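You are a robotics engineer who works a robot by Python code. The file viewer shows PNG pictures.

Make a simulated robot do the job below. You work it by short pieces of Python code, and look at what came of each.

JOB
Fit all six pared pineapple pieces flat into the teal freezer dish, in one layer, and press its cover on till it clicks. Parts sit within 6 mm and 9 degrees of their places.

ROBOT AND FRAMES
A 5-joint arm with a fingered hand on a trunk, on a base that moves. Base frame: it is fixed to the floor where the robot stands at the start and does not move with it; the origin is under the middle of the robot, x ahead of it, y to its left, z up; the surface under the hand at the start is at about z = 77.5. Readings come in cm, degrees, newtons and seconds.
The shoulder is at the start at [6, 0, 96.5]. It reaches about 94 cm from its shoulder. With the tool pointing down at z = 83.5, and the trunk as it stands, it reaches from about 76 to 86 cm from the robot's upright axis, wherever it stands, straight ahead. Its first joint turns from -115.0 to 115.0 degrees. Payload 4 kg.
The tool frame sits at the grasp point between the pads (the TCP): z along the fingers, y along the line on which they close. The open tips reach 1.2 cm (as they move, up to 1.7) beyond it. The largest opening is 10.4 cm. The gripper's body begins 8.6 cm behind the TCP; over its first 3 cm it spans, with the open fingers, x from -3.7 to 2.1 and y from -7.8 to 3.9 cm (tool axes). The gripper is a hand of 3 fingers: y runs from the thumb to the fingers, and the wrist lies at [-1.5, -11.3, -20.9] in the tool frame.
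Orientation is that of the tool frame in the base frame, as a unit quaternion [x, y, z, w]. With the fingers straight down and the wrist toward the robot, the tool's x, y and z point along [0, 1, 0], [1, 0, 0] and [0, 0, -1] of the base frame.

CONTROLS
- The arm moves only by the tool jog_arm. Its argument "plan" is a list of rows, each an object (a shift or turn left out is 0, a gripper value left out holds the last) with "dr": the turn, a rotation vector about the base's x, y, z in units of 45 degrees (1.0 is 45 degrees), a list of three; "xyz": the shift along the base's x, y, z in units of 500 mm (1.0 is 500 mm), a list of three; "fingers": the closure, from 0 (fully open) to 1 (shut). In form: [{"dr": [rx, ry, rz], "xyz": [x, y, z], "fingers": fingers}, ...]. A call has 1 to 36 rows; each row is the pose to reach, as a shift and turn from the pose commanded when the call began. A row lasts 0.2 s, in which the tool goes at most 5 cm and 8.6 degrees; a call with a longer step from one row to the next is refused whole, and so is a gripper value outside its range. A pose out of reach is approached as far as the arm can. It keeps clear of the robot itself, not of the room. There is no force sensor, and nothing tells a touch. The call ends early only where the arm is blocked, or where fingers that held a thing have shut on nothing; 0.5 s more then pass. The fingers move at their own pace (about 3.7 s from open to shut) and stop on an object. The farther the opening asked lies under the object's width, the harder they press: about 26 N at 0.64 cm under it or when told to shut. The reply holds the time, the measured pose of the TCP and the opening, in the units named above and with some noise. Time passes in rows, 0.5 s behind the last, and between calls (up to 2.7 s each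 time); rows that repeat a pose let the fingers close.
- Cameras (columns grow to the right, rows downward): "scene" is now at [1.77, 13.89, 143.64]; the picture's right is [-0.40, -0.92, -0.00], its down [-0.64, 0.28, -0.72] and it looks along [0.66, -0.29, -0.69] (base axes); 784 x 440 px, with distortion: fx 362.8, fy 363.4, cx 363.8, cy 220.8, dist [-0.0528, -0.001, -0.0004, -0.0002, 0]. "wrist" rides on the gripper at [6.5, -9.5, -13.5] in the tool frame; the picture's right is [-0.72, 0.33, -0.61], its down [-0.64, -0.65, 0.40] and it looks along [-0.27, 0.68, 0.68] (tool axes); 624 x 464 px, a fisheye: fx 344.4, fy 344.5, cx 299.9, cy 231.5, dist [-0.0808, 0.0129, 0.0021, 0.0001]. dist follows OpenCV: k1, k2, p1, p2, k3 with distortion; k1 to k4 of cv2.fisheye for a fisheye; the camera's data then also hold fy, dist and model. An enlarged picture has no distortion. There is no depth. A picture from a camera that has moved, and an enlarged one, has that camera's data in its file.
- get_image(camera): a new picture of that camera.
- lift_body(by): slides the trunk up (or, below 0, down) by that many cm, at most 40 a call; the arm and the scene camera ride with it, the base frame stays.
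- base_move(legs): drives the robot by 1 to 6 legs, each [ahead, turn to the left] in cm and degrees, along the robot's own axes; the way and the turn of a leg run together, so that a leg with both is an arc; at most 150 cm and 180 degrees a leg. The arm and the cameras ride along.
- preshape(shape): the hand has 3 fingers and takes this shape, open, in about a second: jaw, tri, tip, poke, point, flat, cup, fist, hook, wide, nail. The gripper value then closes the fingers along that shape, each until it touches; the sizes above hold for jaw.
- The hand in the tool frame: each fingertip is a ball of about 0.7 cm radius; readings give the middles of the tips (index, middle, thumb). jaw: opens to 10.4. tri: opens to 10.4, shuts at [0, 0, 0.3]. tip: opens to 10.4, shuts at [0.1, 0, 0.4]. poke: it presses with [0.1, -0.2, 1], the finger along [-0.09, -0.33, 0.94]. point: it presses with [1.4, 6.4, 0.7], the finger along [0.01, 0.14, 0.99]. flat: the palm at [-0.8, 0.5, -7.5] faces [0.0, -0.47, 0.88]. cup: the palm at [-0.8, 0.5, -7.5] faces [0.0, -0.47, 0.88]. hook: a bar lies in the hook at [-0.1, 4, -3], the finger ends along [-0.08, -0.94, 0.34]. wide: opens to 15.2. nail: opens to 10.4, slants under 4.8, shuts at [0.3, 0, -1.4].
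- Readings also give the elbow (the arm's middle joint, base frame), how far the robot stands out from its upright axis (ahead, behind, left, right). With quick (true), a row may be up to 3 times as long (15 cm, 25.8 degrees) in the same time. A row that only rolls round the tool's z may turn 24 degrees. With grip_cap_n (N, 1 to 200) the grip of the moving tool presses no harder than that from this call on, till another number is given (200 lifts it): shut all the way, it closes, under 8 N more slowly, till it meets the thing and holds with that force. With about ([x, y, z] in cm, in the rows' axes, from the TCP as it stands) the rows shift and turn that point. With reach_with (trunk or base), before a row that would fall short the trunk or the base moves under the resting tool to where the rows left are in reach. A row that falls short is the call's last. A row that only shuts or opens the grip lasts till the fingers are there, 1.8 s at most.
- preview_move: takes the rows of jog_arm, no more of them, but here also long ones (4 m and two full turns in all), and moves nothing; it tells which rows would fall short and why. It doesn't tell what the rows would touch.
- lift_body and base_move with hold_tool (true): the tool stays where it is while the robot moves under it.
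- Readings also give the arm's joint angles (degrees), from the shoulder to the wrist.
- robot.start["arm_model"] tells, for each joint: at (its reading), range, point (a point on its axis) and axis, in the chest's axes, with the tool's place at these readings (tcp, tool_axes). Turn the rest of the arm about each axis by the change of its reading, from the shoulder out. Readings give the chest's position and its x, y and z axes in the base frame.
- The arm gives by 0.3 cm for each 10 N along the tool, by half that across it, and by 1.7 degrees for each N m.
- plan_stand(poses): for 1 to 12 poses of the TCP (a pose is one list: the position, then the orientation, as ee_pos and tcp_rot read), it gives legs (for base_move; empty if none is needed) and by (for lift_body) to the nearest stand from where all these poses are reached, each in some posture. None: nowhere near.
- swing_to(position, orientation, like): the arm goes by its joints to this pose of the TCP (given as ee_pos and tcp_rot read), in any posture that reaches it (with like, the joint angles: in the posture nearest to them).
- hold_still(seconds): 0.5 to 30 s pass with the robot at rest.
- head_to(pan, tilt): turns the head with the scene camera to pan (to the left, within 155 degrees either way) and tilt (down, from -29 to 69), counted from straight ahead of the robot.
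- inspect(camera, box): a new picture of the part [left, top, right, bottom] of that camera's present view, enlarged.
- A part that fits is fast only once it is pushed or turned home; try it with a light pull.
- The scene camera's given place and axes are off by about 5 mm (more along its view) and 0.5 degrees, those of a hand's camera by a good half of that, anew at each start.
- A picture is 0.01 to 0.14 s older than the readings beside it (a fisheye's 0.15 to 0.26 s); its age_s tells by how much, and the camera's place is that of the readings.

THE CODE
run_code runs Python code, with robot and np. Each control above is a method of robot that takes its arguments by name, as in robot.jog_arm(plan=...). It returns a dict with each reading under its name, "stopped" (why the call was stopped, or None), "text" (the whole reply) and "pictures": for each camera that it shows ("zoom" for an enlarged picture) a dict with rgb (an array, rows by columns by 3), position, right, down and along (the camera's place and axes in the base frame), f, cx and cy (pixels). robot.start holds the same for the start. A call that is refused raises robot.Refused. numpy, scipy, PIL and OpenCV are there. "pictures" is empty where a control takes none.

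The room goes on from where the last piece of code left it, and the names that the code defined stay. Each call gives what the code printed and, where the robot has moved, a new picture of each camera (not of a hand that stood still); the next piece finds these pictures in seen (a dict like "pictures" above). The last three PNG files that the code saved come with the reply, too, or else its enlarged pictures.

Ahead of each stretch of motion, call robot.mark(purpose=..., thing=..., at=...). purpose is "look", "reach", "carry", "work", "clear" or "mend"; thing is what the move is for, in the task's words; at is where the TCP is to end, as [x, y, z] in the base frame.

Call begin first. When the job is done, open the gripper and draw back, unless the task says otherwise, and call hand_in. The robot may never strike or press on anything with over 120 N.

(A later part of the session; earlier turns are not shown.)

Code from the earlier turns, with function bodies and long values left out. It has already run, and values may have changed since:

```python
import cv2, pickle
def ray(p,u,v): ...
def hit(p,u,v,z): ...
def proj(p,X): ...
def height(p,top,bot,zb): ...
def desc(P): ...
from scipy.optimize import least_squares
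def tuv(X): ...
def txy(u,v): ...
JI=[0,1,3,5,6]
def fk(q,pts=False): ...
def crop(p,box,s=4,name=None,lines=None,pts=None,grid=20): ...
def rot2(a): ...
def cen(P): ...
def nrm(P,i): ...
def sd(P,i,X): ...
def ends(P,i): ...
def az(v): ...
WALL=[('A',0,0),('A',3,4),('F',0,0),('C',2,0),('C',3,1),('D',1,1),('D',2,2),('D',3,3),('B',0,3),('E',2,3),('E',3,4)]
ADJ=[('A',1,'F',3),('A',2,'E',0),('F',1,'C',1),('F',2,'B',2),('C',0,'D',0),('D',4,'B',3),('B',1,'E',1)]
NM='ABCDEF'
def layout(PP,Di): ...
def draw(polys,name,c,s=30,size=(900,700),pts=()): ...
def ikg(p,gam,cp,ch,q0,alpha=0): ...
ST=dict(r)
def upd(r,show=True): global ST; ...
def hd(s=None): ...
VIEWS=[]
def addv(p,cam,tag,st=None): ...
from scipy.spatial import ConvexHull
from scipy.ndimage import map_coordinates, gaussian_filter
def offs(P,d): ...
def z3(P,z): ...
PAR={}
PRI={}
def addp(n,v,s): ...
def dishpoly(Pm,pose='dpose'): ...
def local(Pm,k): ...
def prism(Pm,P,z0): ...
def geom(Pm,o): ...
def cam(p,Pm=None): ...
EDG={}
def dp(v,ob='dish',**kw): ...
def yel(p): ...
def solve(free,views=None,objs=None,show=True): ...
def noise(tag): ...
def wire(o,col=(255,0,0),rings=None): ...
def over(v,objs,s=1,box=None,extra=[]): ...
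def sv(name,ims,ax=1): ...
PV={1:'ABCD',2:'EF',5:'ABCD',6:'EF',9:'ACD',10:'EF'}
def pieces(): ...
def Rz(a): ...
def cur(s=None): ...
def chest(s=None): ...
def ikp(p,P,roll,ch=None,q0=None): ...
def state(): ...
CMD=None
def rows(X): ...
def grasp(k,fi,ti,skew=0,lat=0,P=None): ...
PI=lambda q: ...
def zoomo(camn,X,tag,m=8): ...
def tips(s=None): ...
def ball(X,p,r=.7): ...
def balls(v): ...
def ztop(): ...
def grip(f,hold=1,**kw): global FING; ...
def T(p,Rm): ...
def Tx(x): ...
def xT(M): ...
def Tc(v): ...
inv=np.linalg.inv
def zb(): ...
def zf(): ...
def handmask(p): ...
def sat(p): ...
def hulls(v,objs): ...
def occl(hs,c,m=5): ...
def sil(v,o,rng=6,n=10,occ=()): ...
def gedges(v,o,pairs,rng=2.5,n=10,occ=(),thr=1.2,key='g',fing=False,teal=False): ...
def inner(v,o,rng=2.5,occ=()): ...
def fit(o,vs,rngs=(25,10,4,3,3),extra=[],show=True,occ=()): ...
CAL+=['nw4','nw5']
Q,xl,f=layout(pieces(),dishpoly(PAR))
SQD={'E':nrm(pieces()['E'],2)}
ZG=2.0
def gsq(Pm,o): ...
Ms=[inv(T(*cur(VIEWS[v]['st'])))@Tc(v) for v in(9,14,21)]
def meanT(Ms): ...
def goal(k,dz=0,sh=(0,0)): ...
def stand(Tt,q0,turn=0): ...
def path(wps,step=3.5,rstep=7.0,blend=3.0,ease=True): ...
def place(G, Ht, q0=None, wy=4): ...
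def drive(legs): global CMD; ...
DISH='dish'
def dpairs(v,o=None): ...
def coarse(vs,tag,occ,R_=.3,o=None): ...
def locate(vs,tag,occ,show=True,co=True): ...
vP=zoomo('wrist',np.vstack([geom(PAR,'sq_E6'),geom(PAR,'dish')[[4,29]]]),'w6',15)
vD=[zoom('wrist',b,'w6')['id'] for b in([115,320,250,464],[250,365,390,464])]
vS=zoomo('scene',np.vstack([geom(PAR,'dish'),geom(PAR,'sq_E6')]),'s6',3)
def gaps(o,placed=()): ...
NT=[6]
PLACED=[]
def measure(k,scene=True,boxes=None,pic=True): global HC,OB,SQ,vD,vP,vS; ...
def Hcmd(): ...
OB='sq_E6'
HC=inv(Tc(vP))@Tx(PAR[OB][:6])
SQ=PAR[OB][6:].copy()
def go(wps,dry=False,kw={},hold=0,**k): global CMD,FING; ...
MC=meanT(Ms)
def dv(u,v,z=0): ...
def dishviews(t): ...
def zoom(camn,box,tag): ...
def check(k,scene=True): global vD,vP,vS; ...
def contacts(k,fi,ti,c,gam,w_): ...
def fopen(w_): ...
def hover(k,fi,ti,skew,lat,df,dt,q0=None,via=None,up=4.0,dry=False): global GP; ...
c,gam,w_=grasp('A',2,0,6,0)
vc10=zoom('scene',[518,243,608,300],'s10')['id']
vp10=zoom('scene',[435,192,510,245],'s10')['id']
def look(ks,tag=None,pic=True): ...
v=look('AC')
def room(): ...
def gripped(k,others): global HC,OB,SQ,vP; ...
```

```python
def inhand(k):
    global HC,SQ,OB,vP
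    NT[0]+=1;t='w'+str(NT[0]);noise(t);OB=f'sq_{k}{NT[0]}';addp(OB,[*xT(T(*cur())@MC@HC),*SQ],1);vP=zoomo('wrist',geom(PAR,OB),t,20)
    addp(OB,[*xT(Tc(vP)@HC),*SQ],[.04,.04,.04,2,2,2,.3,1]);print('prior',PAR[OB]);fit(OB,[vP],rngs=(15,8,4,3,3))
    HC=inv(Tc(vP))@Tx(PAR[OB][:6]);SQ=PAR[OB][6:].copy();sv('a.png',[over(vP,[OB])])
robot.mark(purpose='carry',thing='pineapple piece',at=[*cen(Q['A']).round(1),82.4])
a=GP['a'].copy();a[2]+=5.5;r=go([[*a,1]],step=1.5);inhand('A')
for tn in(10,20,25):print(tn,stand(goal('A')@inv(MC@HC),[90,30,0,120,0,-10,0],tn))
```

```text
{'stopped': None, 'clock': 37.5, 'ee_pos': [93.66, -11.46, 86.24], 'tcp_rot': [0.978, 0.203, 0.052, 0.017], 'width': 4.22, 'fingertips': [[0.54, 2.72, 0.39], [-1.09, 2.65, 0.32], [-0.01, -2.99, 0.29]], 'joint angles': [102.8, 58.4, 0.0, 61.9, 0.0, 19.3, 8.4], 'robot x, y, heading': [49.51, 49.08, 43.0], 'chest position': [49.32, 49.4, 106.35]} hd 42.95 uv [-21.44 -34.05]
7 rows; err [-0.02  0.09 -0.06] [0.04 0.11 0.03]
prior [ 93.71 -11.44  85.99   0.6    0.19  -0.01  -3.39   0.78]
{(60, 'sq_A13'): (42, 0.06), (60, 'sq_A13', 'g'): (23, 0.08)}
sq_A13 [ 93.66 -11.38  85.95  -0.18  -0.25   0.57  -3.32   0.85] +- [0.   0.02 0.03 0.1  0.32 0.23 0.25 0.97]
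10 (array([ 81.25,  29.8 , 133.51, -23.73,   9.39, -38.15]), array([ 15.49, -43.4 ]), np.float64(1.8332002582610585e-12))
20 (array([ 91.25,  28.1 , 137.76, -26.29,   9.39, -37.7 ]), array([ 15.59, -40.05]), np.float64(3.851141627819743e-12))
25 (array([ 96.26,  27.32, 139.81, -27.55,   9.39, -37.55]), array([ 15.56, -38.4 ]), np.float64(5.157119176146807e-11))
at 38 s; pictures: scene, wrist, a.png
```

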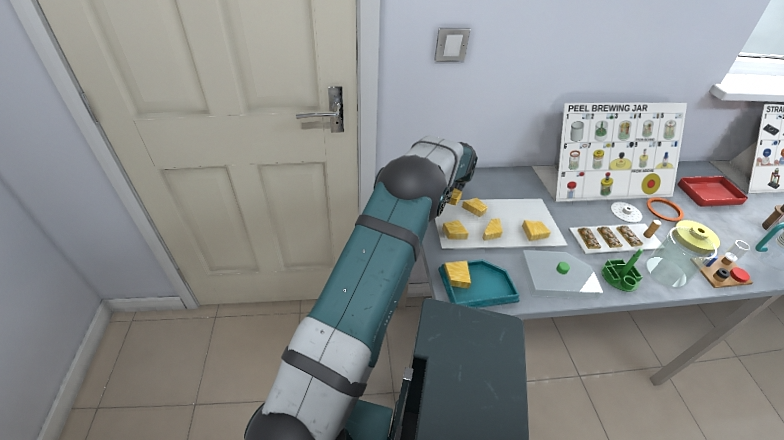

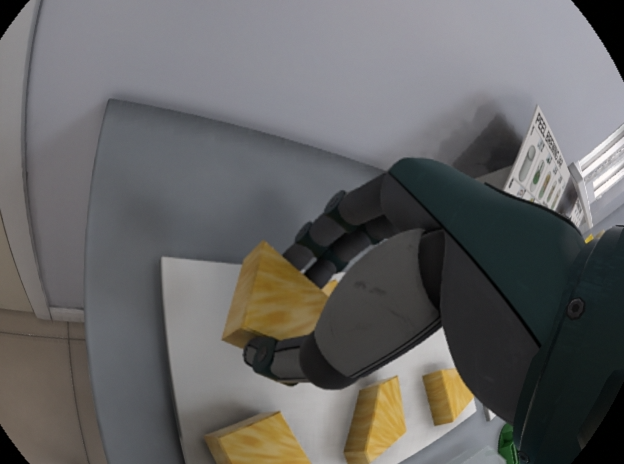

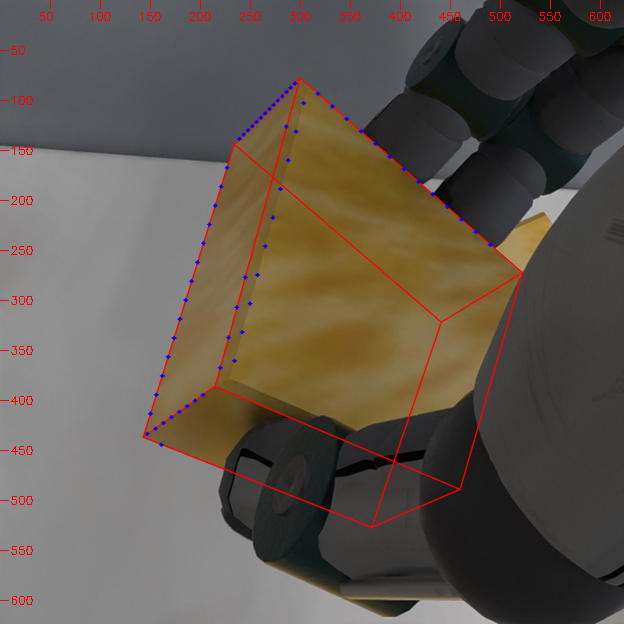

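```python
XL0=xl.copy()
def replan(wb=0.07):
    global xl,Q
    D=geom(PAR,DISH)[10:15,:2];free=[k for k in NM if k not in PLACED]
    def put(x):
        X={k:x[3*i:3*i+3] for i,k in enumerate(free)};X.update({k:PAR[k+'d'] for k in PLACED})
        return {k:local(PAR,k)@rot2(v[2]).T+v[:2] for k,v in X.items()}
    def gp(x):
        Q=put(x);o=[]
        for k,i,w in WALL:
            if k in free:o+=list(-sd(D,w,ends(Q[k],i))+wb)
        for k,i,m,j in ADJ:
            if k in free or m in free:o+=list(sd(Q[m],j,ends(Q[k],i)))
        return np.array(o)
    x0=np.concatenate([xl[3*NM.index(k):3*NM.index(k)+3] for k in free]);s=least_squares(lambda x:np.exp(-gp(x)/.08),x0)
    for i,k in enumerate(free): xl[3*NM.index(k):3*NM.index(k)+3]=s.x[3*i:3*i+3]
    Q=put(s.x);print('gaps',gp(s.x),'shift',(xl-XL0)[:18].reshape(6,3).round(2).tolist())
replan()
x,_,e=stand(goal('A')@inv(MC@HC),[90,30,0,120,0,-10,0],21);print(x)
drive([[x[5],21]])
w=place(goal('A',3.0,(.05,-.1)),MC@HC,[90,30,0,120,0,-10,0])
r=go([[w[0],w[1],86,w[3],w[4],1],[*w,1]],step=3,hold=1)
def measure(k,scene=True,pic=True):
    global HC,SQ,OB,vP,vS,vD,MC
    NT[0]+=1;t=str(NT[0]);noise('w'+t);noise('s'+t);OB=f'sq_{k}{t}'
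    addp(OB,[*xT(T(*cur())@MC@HC),*SQ],1);occ=[OB]+[m+'d' for m in PLACED]
    vP=zoomo('wrist',geom(PAR,OB),'w'+t,30);vD=dishviews(t)
    locate([vP]+vD,'w'+t,occ)
    addp(OB,[*xT(Tc(vP)@HC),*SQ],[.04,.04,.04,2,2,2,.3,1]);print('prior',PAR[OB]);fit(OB,[vP],rngs=(12,6,4,3,3),occ=())
    if scene:
        vS=zoomo('scene',np.vstack([geom(PAR,DISH),geom(PAR,OB)]),'s'+t,3);locate([vS],'s'+t,occ);fit(OB,[vP,vS],rngs=(3,3))
    HC=inv(Tc(vP))@Tx(PAR[OB][:6]);SQ=PAR[OB][6:].copy();print('goal',xT(goal(k)));gaps(OB,PLACED)
    if pic:
        sv('a.png',[np.hstack([over(v,[DISH]+occ) for v in vv]) for vv in([vP,vD[0]],vD[1:3])],0)
        if scene: sv('b.png',[over(vS,[DISH]+occ,1.5)])
measure('A')
```

```text
gaps [0.12 0.1  0.13 0.09 0.12 0.12 0.13 0.13 0.15 0.15 0.13 0.13 0.16 0.13 0.15 0.14 0.15 0.14 0.14 0.11 0.08 0.17 0.14 0.13 0.12 0.14 0.12 0.13 0.11
 0.13 0.11 0.2 ] shift [[-0.01, 0.03, -0.34], [-0.02, -0.01, -0.21], [0.0, 0.02, 0.05], [-0.02, 0.0, -0.11], [0.0, 0.0, 0.0], [0.0, 0.03, -0.0]]
[ 92.59  27.89 138.32 -26.64   9.39 -37.38]
{'stopped': None, 'clock': 39.9, 'ee_pos': [91.25, -20.43, 86.37], 'tcp_rot': [0.923, 0.382, 0.054, 0.007], 'width': 4.12, 'fingertips': [[0.54, 2.72, 0.39], [-1.1, 2.5, 0.46], [-0.01, -2.99, 0.29]], 'joint angles': [102.9, 58.3, 0.0, 62.0, 0.0, 19.3, 8.3], 'robot x, y, heading': [27.98, 19.94, 64.5], 'chest position': [27.75, 20.06, 106.31]} hd 64.3 uv [ 14.58 -39.42]
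place q [ 93.86  21.7  139.55 -21.67   8.24] rot left [-0.65  0.37 -0.04] pos left [0. 0. 0.]
{'stopped': None, 'clock': 43.2, 'ee_pos': [69.32, 5.81, 83.9], 'tcp_rot': [0.89, 0.453, 0.054, 0.001], 'width': 4.12, 'fingertips': [[0.54, 2.72, 0.39], [-1.1, 2.5, 0.46], [-0.01, -2.99, 0.29]], 'joint angles': [93.8, 21.9, 0.0, 139.8, 0.0, -22.0, 8.4], 'robot x, y, heading': [27.98, 19.94, 64.5], 'chest position': [27.71, 20.03, 106.31]} hd 64.3 uv [ 14.63 -39.44]
16 rows; err [-0.05  0.17 -0.15] [ 0.22  0.09 -0.04]
coarse w14 [-0.22 -0.3   0.27]
{(61, 'dish', 'g'): (39, 0.33), (62, 'dish', 'g'): (22, 0.46), (63, 'dish', 'g'): (40, 0.22), (64, 'dish', 'g'): (44, 0.68)}
nw14 [-0.17 -0.25  0.18 -0.2   0.07 -0.05] +- [0.02 0.01 0.02 0.04 0.05 0.02]
prior [69.06  5.61 83.79 30.14 -0.65  0.43 -3.32  0.85]
{(61, 'sq_A14'): (22, 0.12), (61, 'sq_A14', 'g'): (19, 0.06)}
sq_A14 [69.09  5.59 83.8  30.33  0.82  0.61 -3.42  0.86] +- [0.02 0.02 0.03 0.45 0.49 1.15 0.29 0.99]
coarse s14 [-0.02 -0.05 -0.07]
{(65, 'dish', 'g'): (132, 0.23)}
ns14 [-0.02  0.01 -0.02 -0.03  0.02  0.01] +- [0.05 0.05 0.06 0.04 0.03 0.04]
{(61, 'sq_A14'): (20, 0.16), (61, 'sq_A14', 'g'): (19, 0.06), (65, 'sq_A14'): (10, 1.35)}
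sq_A14 [68.99  5.61 83.76 31.85 -0.62 -2.8  -2.85  0.83] +- [0.02 0.02 0.03 0.41 0.4  0.99 0.27 0.99]
goal [69.48  5.89 80.69 30.29  0.    0.  ]
A gaps {'wall0': array([-0.16, -0.09]), 'wall4': array([0.39, 0.53]), 'E': array([0.17, 0.41])} bottom over floor [2.98 2.94 3.13 3.24]
at 43 s; pictures: scene, wrist, a.png, b.png
```

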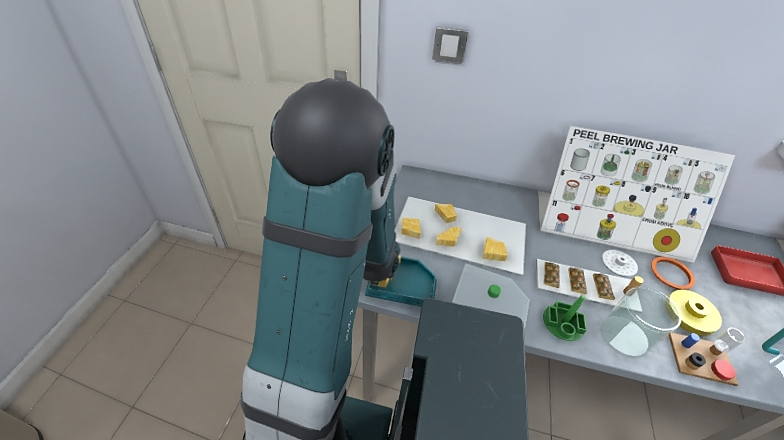

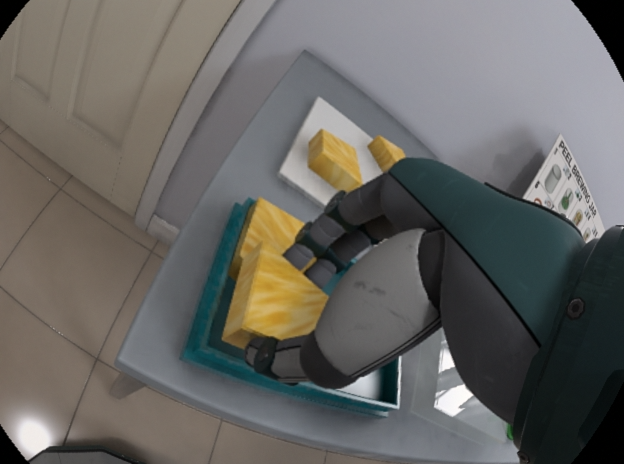

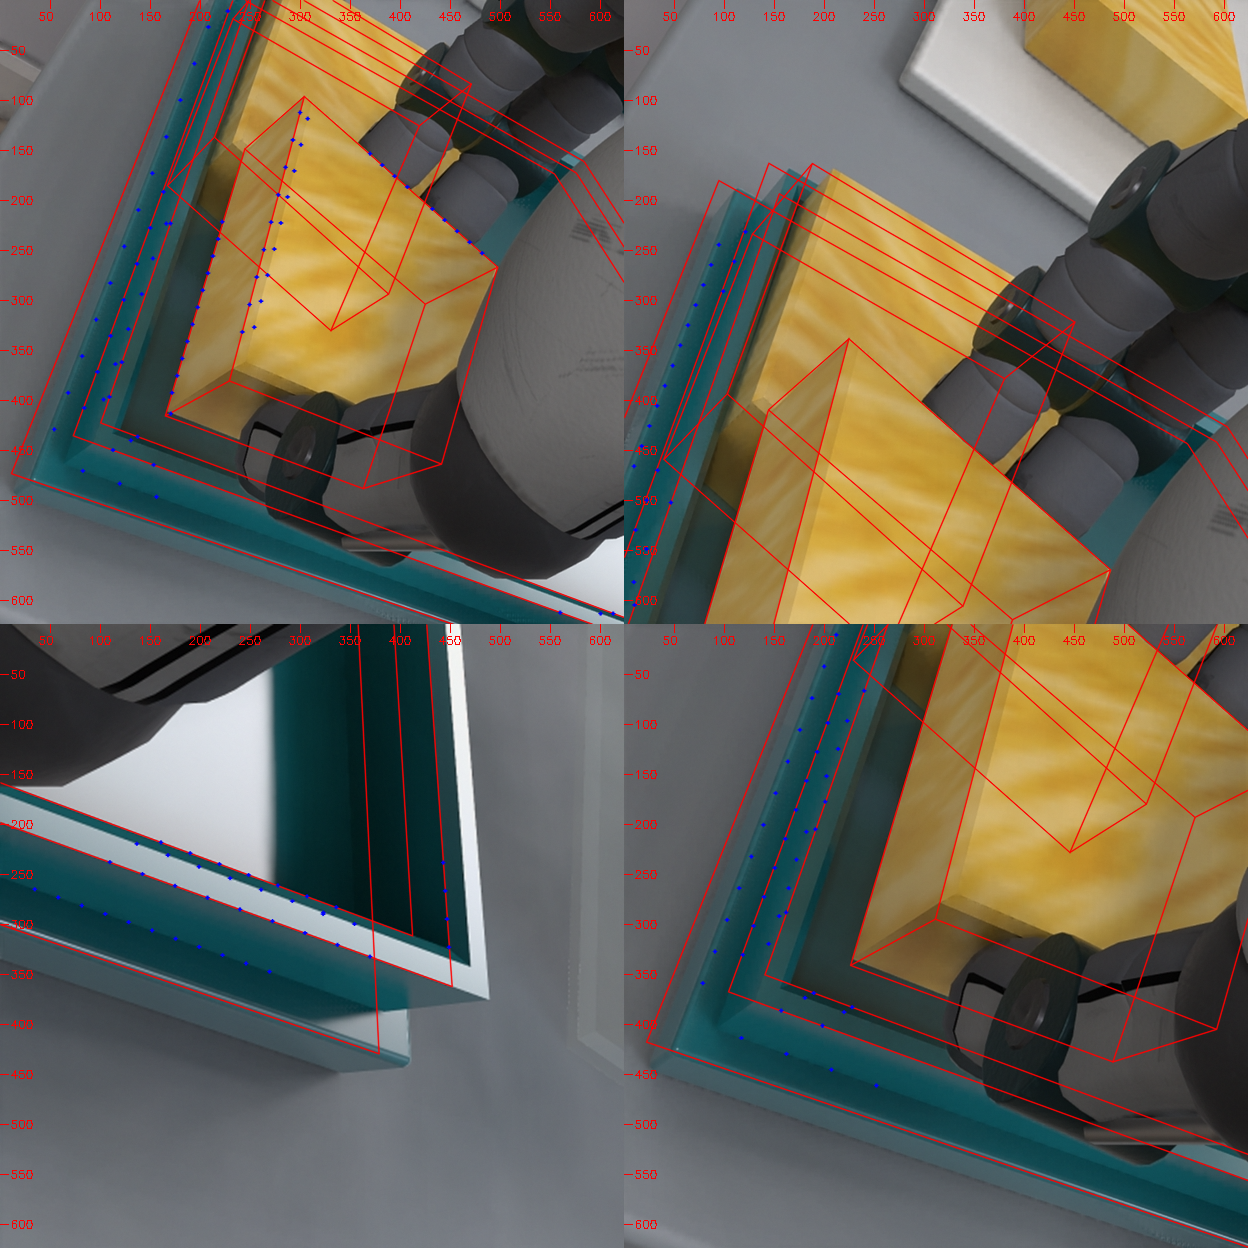

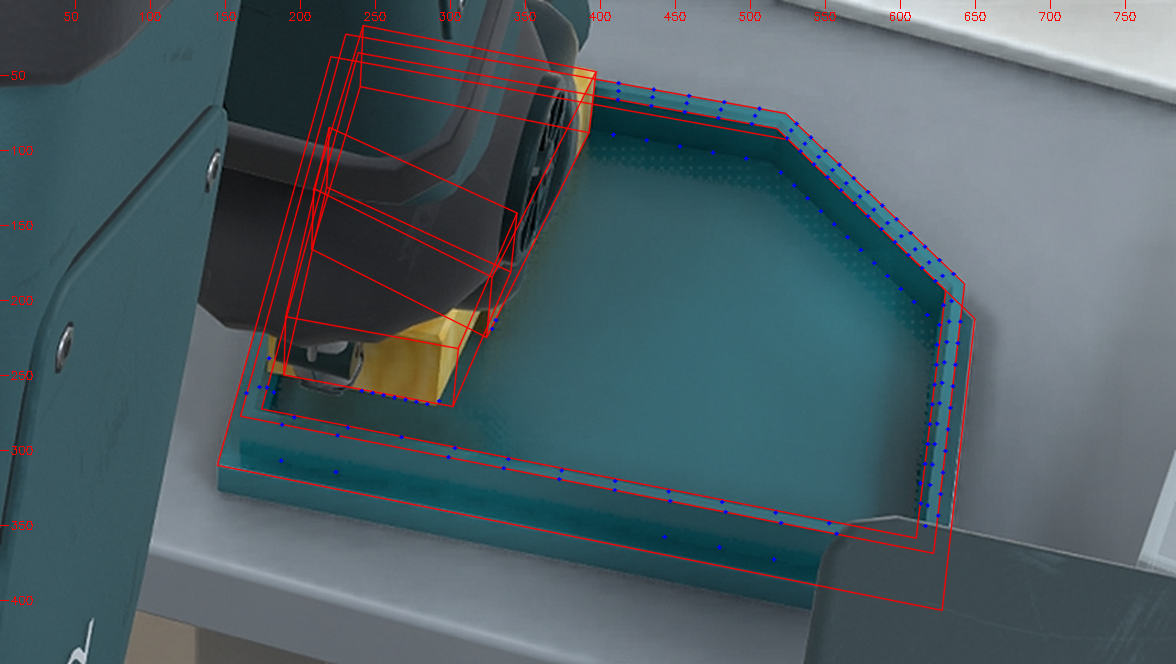

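```python
def inl(vs,o,th=.5):
    sc=0
    for kk,e in EDG.items():
        if kk[0] in vs and kk[1]==o:
            U=proj(cam(VIEWS[kk[0]]),geom(PAR,o));a=U[e[:,0].astype(int)];d=U[e[:,1].astype(int)]-a;w=e[:,2:4]-a;sc+=(np.abs(w[:,0]*d[:,1]-w[:,1]*d[:,0])/np.linalg.norm(d,axis=1)<th).sum()
    return int(sc)
def locate(vs,tag,occ,show=True):
    wr=VIEWS[vs[0]]['cam']=='wrist';n='n'+tag;R_=[]
    def run(rngs):
        for rng in rngs:
            for v in vs: gedges(v,DISH,dpairs(v),rng if wr else 1.5,n=14,occ=occ,thr=1.0,fing=True)
            solve([n],views=vs,objs=[DISH],show=False)
    PAR[n][:]=0;st=[np.zeros(3),coarse(vs,tag,occ,.16)]
    if wr:
        PAR[n][:]=0;st+=[(T(*cur(VIEWS[vs[0]]['st']))@MC)[:3,3]-Tc(vs[0])[:3,3]];PAR[n][:]=0;st+=[coarse(vs,tag,occ,.3)]
    for s in st:
        PAR[n][:]=np.r_[s,0,0,0];run((4,3,2));R_.append((inl(vs,DISH),PAR[n].copy()))
    PAR[n][:]=max(R_,key=lambda a:a[0])[1];run((2,2));print('inliers',[a[0] for a in R_]);solve([n],views=vs,objs=[DISH],show=show)
def hidden(X,C,o):
    # is the sight line from X to the camera cut by a dish wall or a placed piece?
    G=geom(PAR,DISH);d=C-X
    if X[2]<G[0,2]:
        Y=X+d*(G[10,2]+.1-X[2])/d[2]
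        if max(sd(G[10:15],i,Y) for i in range(5))>-.02 and max(sd(G[10:15],i,X) for i in range(5))<1: return True
    for m in PLACED:
        if m==(o[3] if o.startswith('sq_') else o[0]): continue
        N=geom(PAR,m+'d');n=len(N)//4
        if X[2]<N[0,2]:
            Y=X+np.outer(np.linspace(0,1,8),d)*(N[0,2]-X[2])/d[2]
            if np.max([sd(N[n:2*n],i,Y) for i in range(n)],0).min()<.03: return True
    return False
def inner(v,o,rng=2.5,occ=()):
    p=VIEWS[v];q=cam(p);G=geom(PAR,o);n=len(G)//4;C=q['position'];vis=lambda a,b,c:(lambda N,d:N@d/np.linalg.norm(N)/np.linalg.norm(d))(np.cross(G[b]-G[a],G[c]-G[a]),C-G[a])
    sv_=[vis(2*n+i,2*n+(i+1)%n,n+i) for i in range(n)];cv=[vis(n+i,n+(i+1)%n,i) for i in range(n)];side=[s>.15 for s in sv_];pr=[]
    for i in range(n):
        j=(i+1)%n
        if side[i]: pr.append((n+i,n+j))
        if cv[i]>.6: pr.append((i,j))
        if side[i] and side[i-1]: pr.append((n+i,2*n+i))
    uv=proj(q,G);h=ConvexHull(uv).vertices;E=EDG.get((v,o),np.zeros((0,4)))
    pr+=[(i,j) for i,j in zip(h,np.roll(h,-1))]
    if 'C3' not in p: p['C3']=[gaussian_filter(p['rgb'][...,c].astype(float),.8) for c in range(3)]
    Hh,Ww=p['rgb'].shape[:2];mask=handmask(p);out=[];s=np.arange(-rng-1,rng+1.01,.25)
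    for i,j in pr:
        e=uv[j]-uv[i];L=np.linalg.norm(e)
        if L<25: continue
        nn=np.array([e[1],-e[0]])/L
        for t in np.linspace(9/L,1-9/L,int(min(12,L/10))):
            c=uv[i]+t*e
            if not(12<c[0]<Ww-13 and 12<c[1]<Hh-13) or mask(c) or hidden(G[i]+t*(G[j]-G[i]),C,o): continue
            if len(E) and np.linalg.norm(E[(E[:,0]==i)&(E[:,1]==j),2:4]-c,axis=1).min(initial=1e3)<L/14: continue
            X=c+s[:,None]*nn;XX=(X[None]+np.arange(-8,9,2)[:,None,None]*e/L).reshape(-1,2).T[::-1]
            g=np.array([np.gradient(gaussian_filter(map_coordinates(I,XX,order=1).reshape(9,-1).mean(0),2))*4 for I in p['C3']]);g=np.sqrt((g**2).mean(0));m=g[4:-4].argmax()+4
            if g[m]<1.0 or g[m]<g[m-1] or g[m]<g[m+1] or g[m]<1.6*min(g[0],g[-1]): continue
            d=.5*(g[m-1]-g[m+1])/(g[m-1]-2*g[m]+g[m+1]-1e-9);out.append((i,j,*(c+(s[m]+.25*d)*nn)))
    if out: EDG[(v,o,'g')]=np.array(out)
    else: EDG.pop((v,o,'g'),None)
sil0=sil
def sil(v,o,rng=6,n=10,occ=()):
    if not sil0(v,o,rng,n,occ): return 0
    q=cam(VIEWS[v]);G=geom(PAR,o);uv=proj(q,G);keep=[]
    for e in EDG[(v,o)]:
        i,j=int(e[0]),int(e[1]);d=uv[j]-uv[i];t=(e[2:4]-uv[i])@d/(d@d)
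        if not hidden(G[i]+t*(G[j]-G[i]),q['position'],o): keep.append(e)
    if keep: EDG[(v,o)]=np.array(keep)
    else: EDG.pop((v,o))
    return len(keep)
HC=inv(Tc(60))@Tx(PAR['sq_A13'][:6]);SQ=PAR['sq_A13'][6:].copy()
measure('A')
```

```text
inliers [152, 152, 78, 100]
{(66, 'dish', 'g'): (42, 0.13), (67, 'dish', 'g'): (58, 0.34), (68, 'dish', 'g'): (29, 0.15), (69, 'dish', 'g'): (48, 0.16)}
nw15 [-0.01 -0.06  0.05  0.02  0.03  0.03] +- [0.02 0.01 0.02 0.04 0.05 0.02]
prior [69.25  5.86 83.62 30.22 -0.43  0.38 -3.32  0.85]
{(66, 'sq_A15'): (21, 0.17), (66, 'sq_A15', 'g'): (40, 0.06)}
sq_A15 [69.24  5.85 83.63 30.82  0.6  -0.31 -3.35  1.05] +- [0.01 0.02 0.03 0.15 0.23 0.45 0.26 0.98]
inliers [143, 143]
{(70, 'dish', 'g'): (155, 0.21)}
ns15 [-0.02  0.01 -0.03 -0.04  0.03  0.02] +- [0.05 0.05 0.06 0.04 0.03 0.04]
{(66, 'sq_A15'): (21, 0.29), (66, 'sq_A15', 'g'): (40, 0.09), (70, 'sq_A15'): (26, 0.7)}
sq_A15 [69.22  5.87 83.65 30.65  0.79 -0.03 -3.03  0.84] +- [0.01 0.01 0.02 0.12 0.2  0.39 0.26 0.98]
goal [69.48  5.89 80.69 30.29  0.    0.  ]
A gaps {'wall0': array([-0.12, -0.14]), 'wall4': array([0.12, 0.15]), 'E': array([0.32, 0.46])} bottom over floor [3.   2.95 2.92 2.97]
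at 43 s; pictures: a.png, b.png
```

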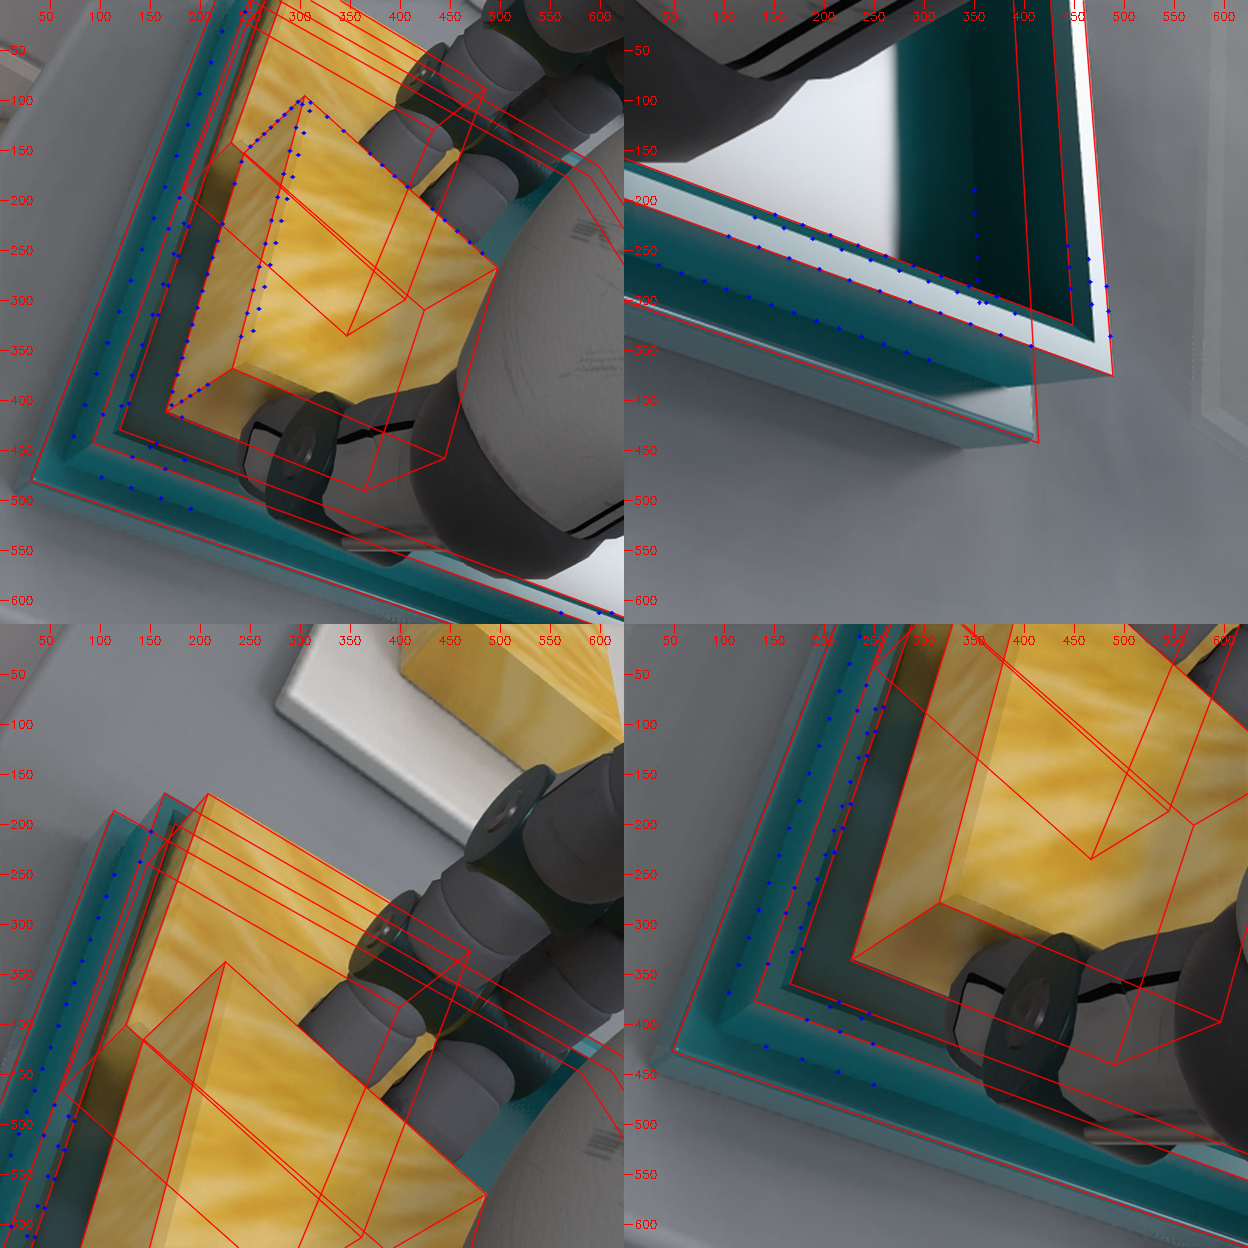

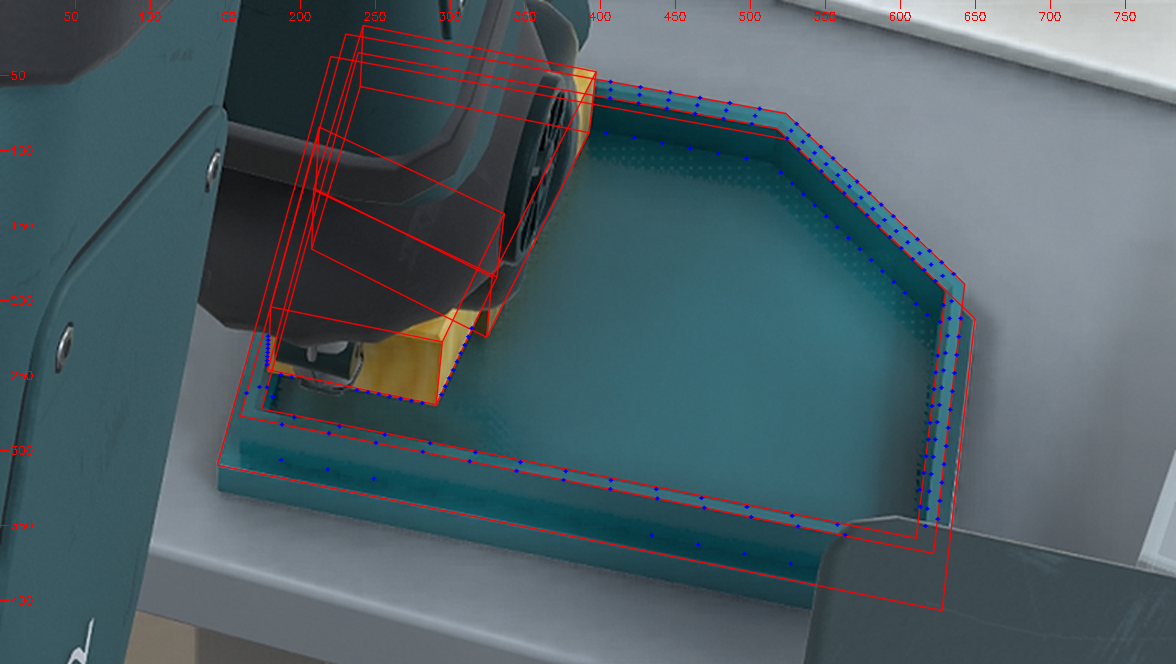

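```python
Ms.append(inv(T(*cur()))@Tc(vP));Ms.append(inv(T(*cur(VIEWS[55]['st'])))@Tc(55));MC=meanT(Ms)
H=Hcmd();w1=place(goal('A',2.3,(.04,-.12)),H);w=place(goal('A',1.55,(.03,0)),H)
r=go([[*w1,1],[*w,1]],step=.6,blend=.4,hold=1)
measure('A')
```

```text
place q [ 93.76  23.13 139.46 -23.36   8.78] rot left [ 0.92 -0.51  0.05] pos left [-0. -0. -0.]
place q [ 93.74  24.68 139.09 -24.54   8.81] rot left [ 0.94 -0.52  0.05] pos left [-0. -0. -0.]
{'stopped': None, 'clock': 44.7, 'ee_pos': [69.54, 5.64, 82.58], 'tcp_rot': [0.89, 0.452, 0.056, 0.004], 'width': 4.01, 'fingertips': [[0.7, 2.72, 0.45], [-1.1, 2.5, 0.46], [-0.01, -2.99, 0.29]], 'joint angles': [93.8, 24.8, 0.0, 139.3, 0.0, -24.8, 8.5], 'robot x, y, heading': [27.98, 19.94, 64.5], 'chest position': [27.71, 20.03, 106.31]} hd 64.3 uv [ 14.63 -39.44]
7 rows; err [-0.06  0.04 -0.06] [-0.12  0.22  0.15]
inliers [47, 149, 33, 132]
{(71, 'dish', 'g'): (40, 0.13), (72, 'dish', 'g'): (47, 0.2), (73, 'dish', 'g'): (23, 0.09), (74, 'dish', 'g'): (47, 0.24)}
nw16 [-0.04  0.1   0.01  0.05  0.02  0.04] +- [0.02 0.01 0.02 0.04 0.05 0.02]
prior [69.43  5.8  82.29 30.57  0.63 -0.43 -3.03  0.84]
{(71, 'sq_A16'): (25, 0.09), (71, 'sq_A16', 'g'): (41, 0.04)}
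sq_A16 [69.46  5.82 82.26 31.25 -0.96  1.25 -3.23  0.79] +- [0.01 0.02 0.03 0.13 0.21 0.42 0.26 0.98]
inliers [138, 138]
{(75, 'dish', 'g'): (156, 0.22)}
ns16 [-0.03  0.02 -0.   -0.04  0.03  0.02] +- [0.05 0.05 0.06 0.04 0.03 0.04]
{(71, 'sq_A16'): (25, 0.04), (71, 'sq_A16', 'g'): (41, 0.04), (75, 'sq_A16'): (21, 0.19)}
sq_A16 [69.47  5.81 82.23 31.32 -1.05  1.09 -3.2   0.84] +- [0.01 0.01 0.02 0.11 0.19 0.37 0.24 0.97]
goal [69.48  5.89 80.69 30.29  0.    0.  ]
A gaps {'wall0': array([0.11, 0.13]), 'wall4': array([0.11, 0.2 ]), 'E': array([0.06, 0.26])} bottom over floor [1.52 1.61 1.59 1.47]
at 45 s; pictures: scene, wrist, a.png, b.png
```

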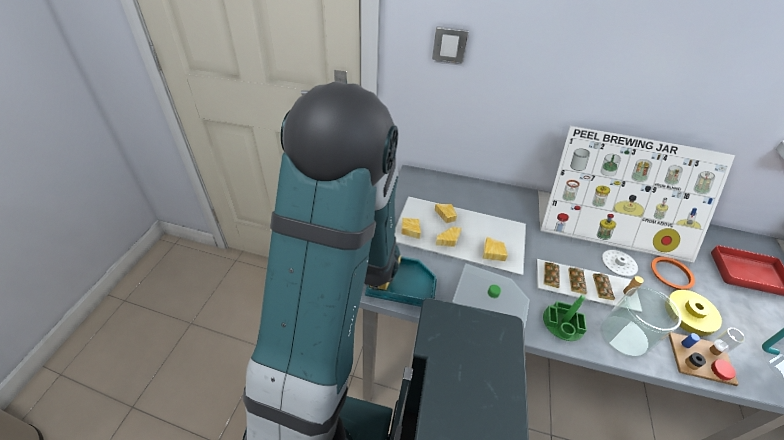

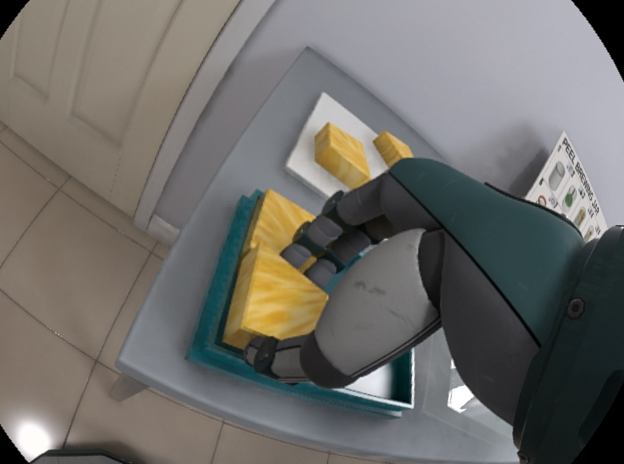

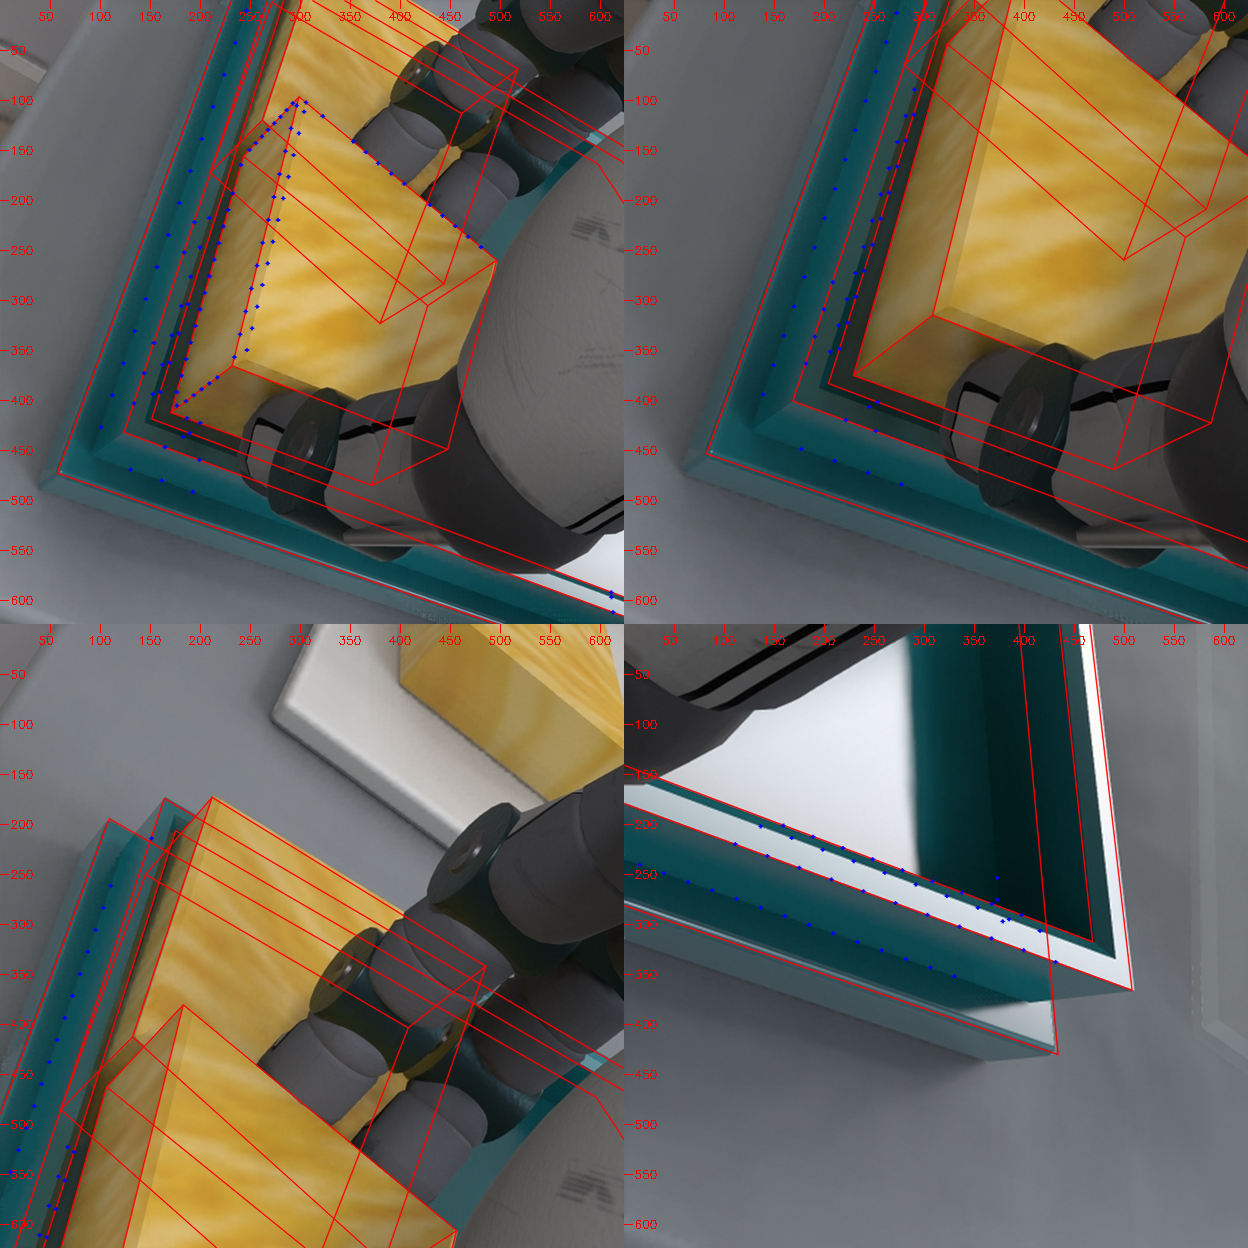

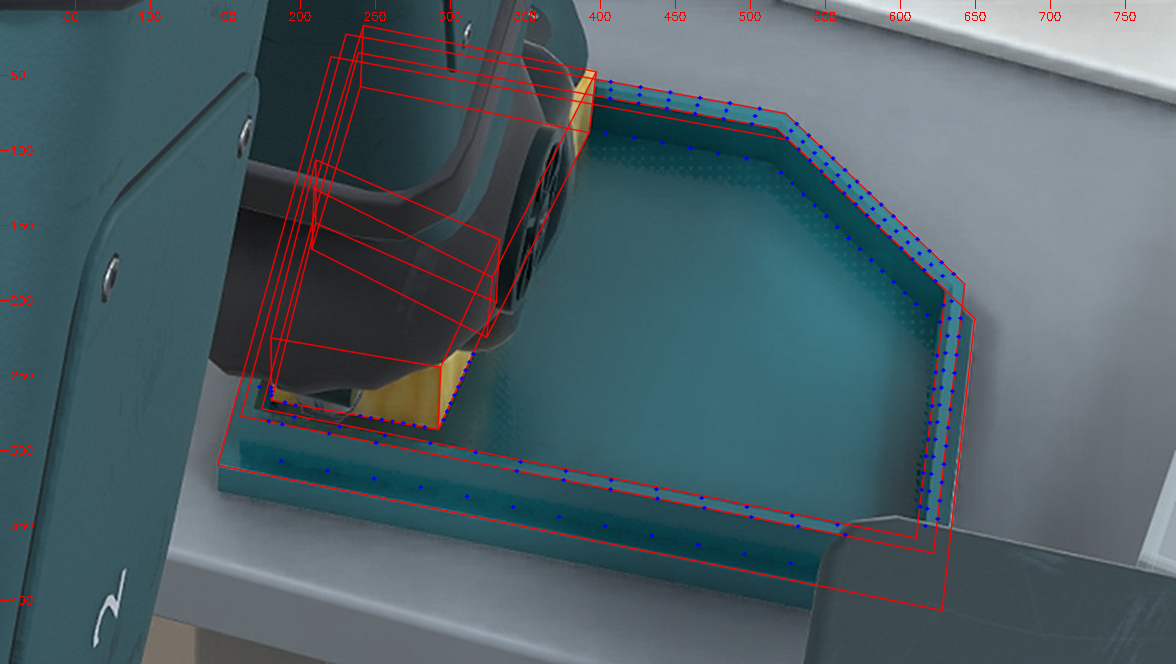

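```python
w=place(goal('A',1.25,(.0,0)),Hcmd())
r=go([[*w,1]],step=.5,ease=False)
robot.mark(purpose='clear',thing='pineapple piece',at=[*w[:2].round(1),88.0])
r=grip(0.45,hold=0)
w[2]+=5.5;r=go([[*w,0.38]],step=2,hold=1)
check('A')
```

```text
place q [ 93.74  25.34 139.41 -25.97  10.2 ] rot left [-0.46  0.26 -0.03] pos left [0. 0. 0.]
{'stopped': None, 'clock': 45.4, 'ee_pos': [69.47, 5.78, 82.32], 'tcp_rot': [0.894, 0.443, 0.066, 0.005], 'width': 4.01, 'fingertips': [[0.7, 2.72, 0.45], [-1.1, 2.5, 0.46], [-0.01, -2.99, 0.29]], 'joint angles': [93.8, 25.3, 0.0, 139.8, 0.0, -26.3, 10.1], 'robot x, y, heading': [27.98, 19.94, 64.5], 'chest position': [27.71, 20.03, 106.32]} hd 64.3 uv [ 14.63 -39.44]
2 rows; err [-0.14  0.1  -0.02] [-0.22  0.01  0.08]
{'stopped': None, 'clock': 46.5, 'ee_pos': [69.48, 5.78, 82.33], 'tcp_rot': [0.894, 0.443, 0.066, 0.005], 'width': 5.82, 'fingertips': [[0.58, 3.53, 0.41], [-1.08, 3.62, 0.36], [0.05, -3.69, 0.33]], 'joint angles': [93.8, 25.3, 0.0, 139.8, 0.0, -26.3, 10.1], 'robot x, y, heading': [27.98, 19.94, 64.5], 'chest position': [27.72, 20.03, 106.31]} hd 64.3 uv [ 14.62 -39.43]
{'stopped': None, 'clock': 48.0, 'ee_pos': [69.42, 5.64, 87.87], 'tcp_rot': [0.894, 0.442, 0.065, 0.004], 'width': 6.45, 'fingertips': [[0.66, 3.86, 0.43], [-1.08, 3.96, 0.41], [-0.06, -4.03, 0.3]], 'joint angles': [93.9, 14.9, 0.0, 140.1, 0.0, -16.2, 10.0], 'robot x, y, heading': [27.98, 19.94, 64.5], 'chest position': [27.71, 20.03, 106.31]} hd 64.3 uv [ 14.63 -39.44]
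7 rows; err [-0.19 -0.04  0.03] [-0.16  0.16 -0.01]
inliers [127, 150, 150, 150]
{(76, 'dish', 'g'): (36, 0.09), (77, 'dish', 'g'): (38, 0.09), (78, 'dish', 'g'): (32, 0.05), (79, 'dish', 'g'): (54, 0.19)}
nw17 [ 0.    0.03 -0.15  0.04  0.03  0.01] +- [0.02 0.02 0.02 0.05 0.04 0.02]
inliers [135, 135]
{(80, 'dish', 'g'): (149, 0.24)}
ns17 [-0.   -0.   -0.04 -0.01  0.02 -0.02] +- [0.05 0.05 0.06 0.04 0.03 0.04]
{(76, 'sq_A17'): (3, 0.2), (80, 'sq_A17'): (22, 0.22), (76, 'sq_A17', 'g'): (21, 0.1)}
sq_A17 [69.75  5.78 80.81 30.15 -1.7   1.5   0.    0.  ] +- [0.01 0.01 0.03 0.17 0.29 0.46 0.   0.  ]
A gaps {'wall0': array([0.32, 0.3 ]), 'wall4': array([0.13, 0.08]), 'E': array([-0.19, -0.11])} bottom over floor [0.07 0.22 0.2  0.01]
{(76, 'Ad'): (6, 0.39), (80, 'Ad'): (28, 0.9), (76, 'Ad', 'g'): (21, 1.12)}
Ad [69.79  5.73 28.72] +- [0.01 0.01 0.18]
goal [69.48  5.89 80.69 30.29  0.    0.  ]
A gaps {'wall0': array([0.45, 0.33]), 'wall4': array([ 0.15, -0.03]), 'E': array([-0.2 , -0.24])} bottom over floor [0. 0. 0. 0.]
at 48 s; pictures: scene, wrist, a.png, b.png
```

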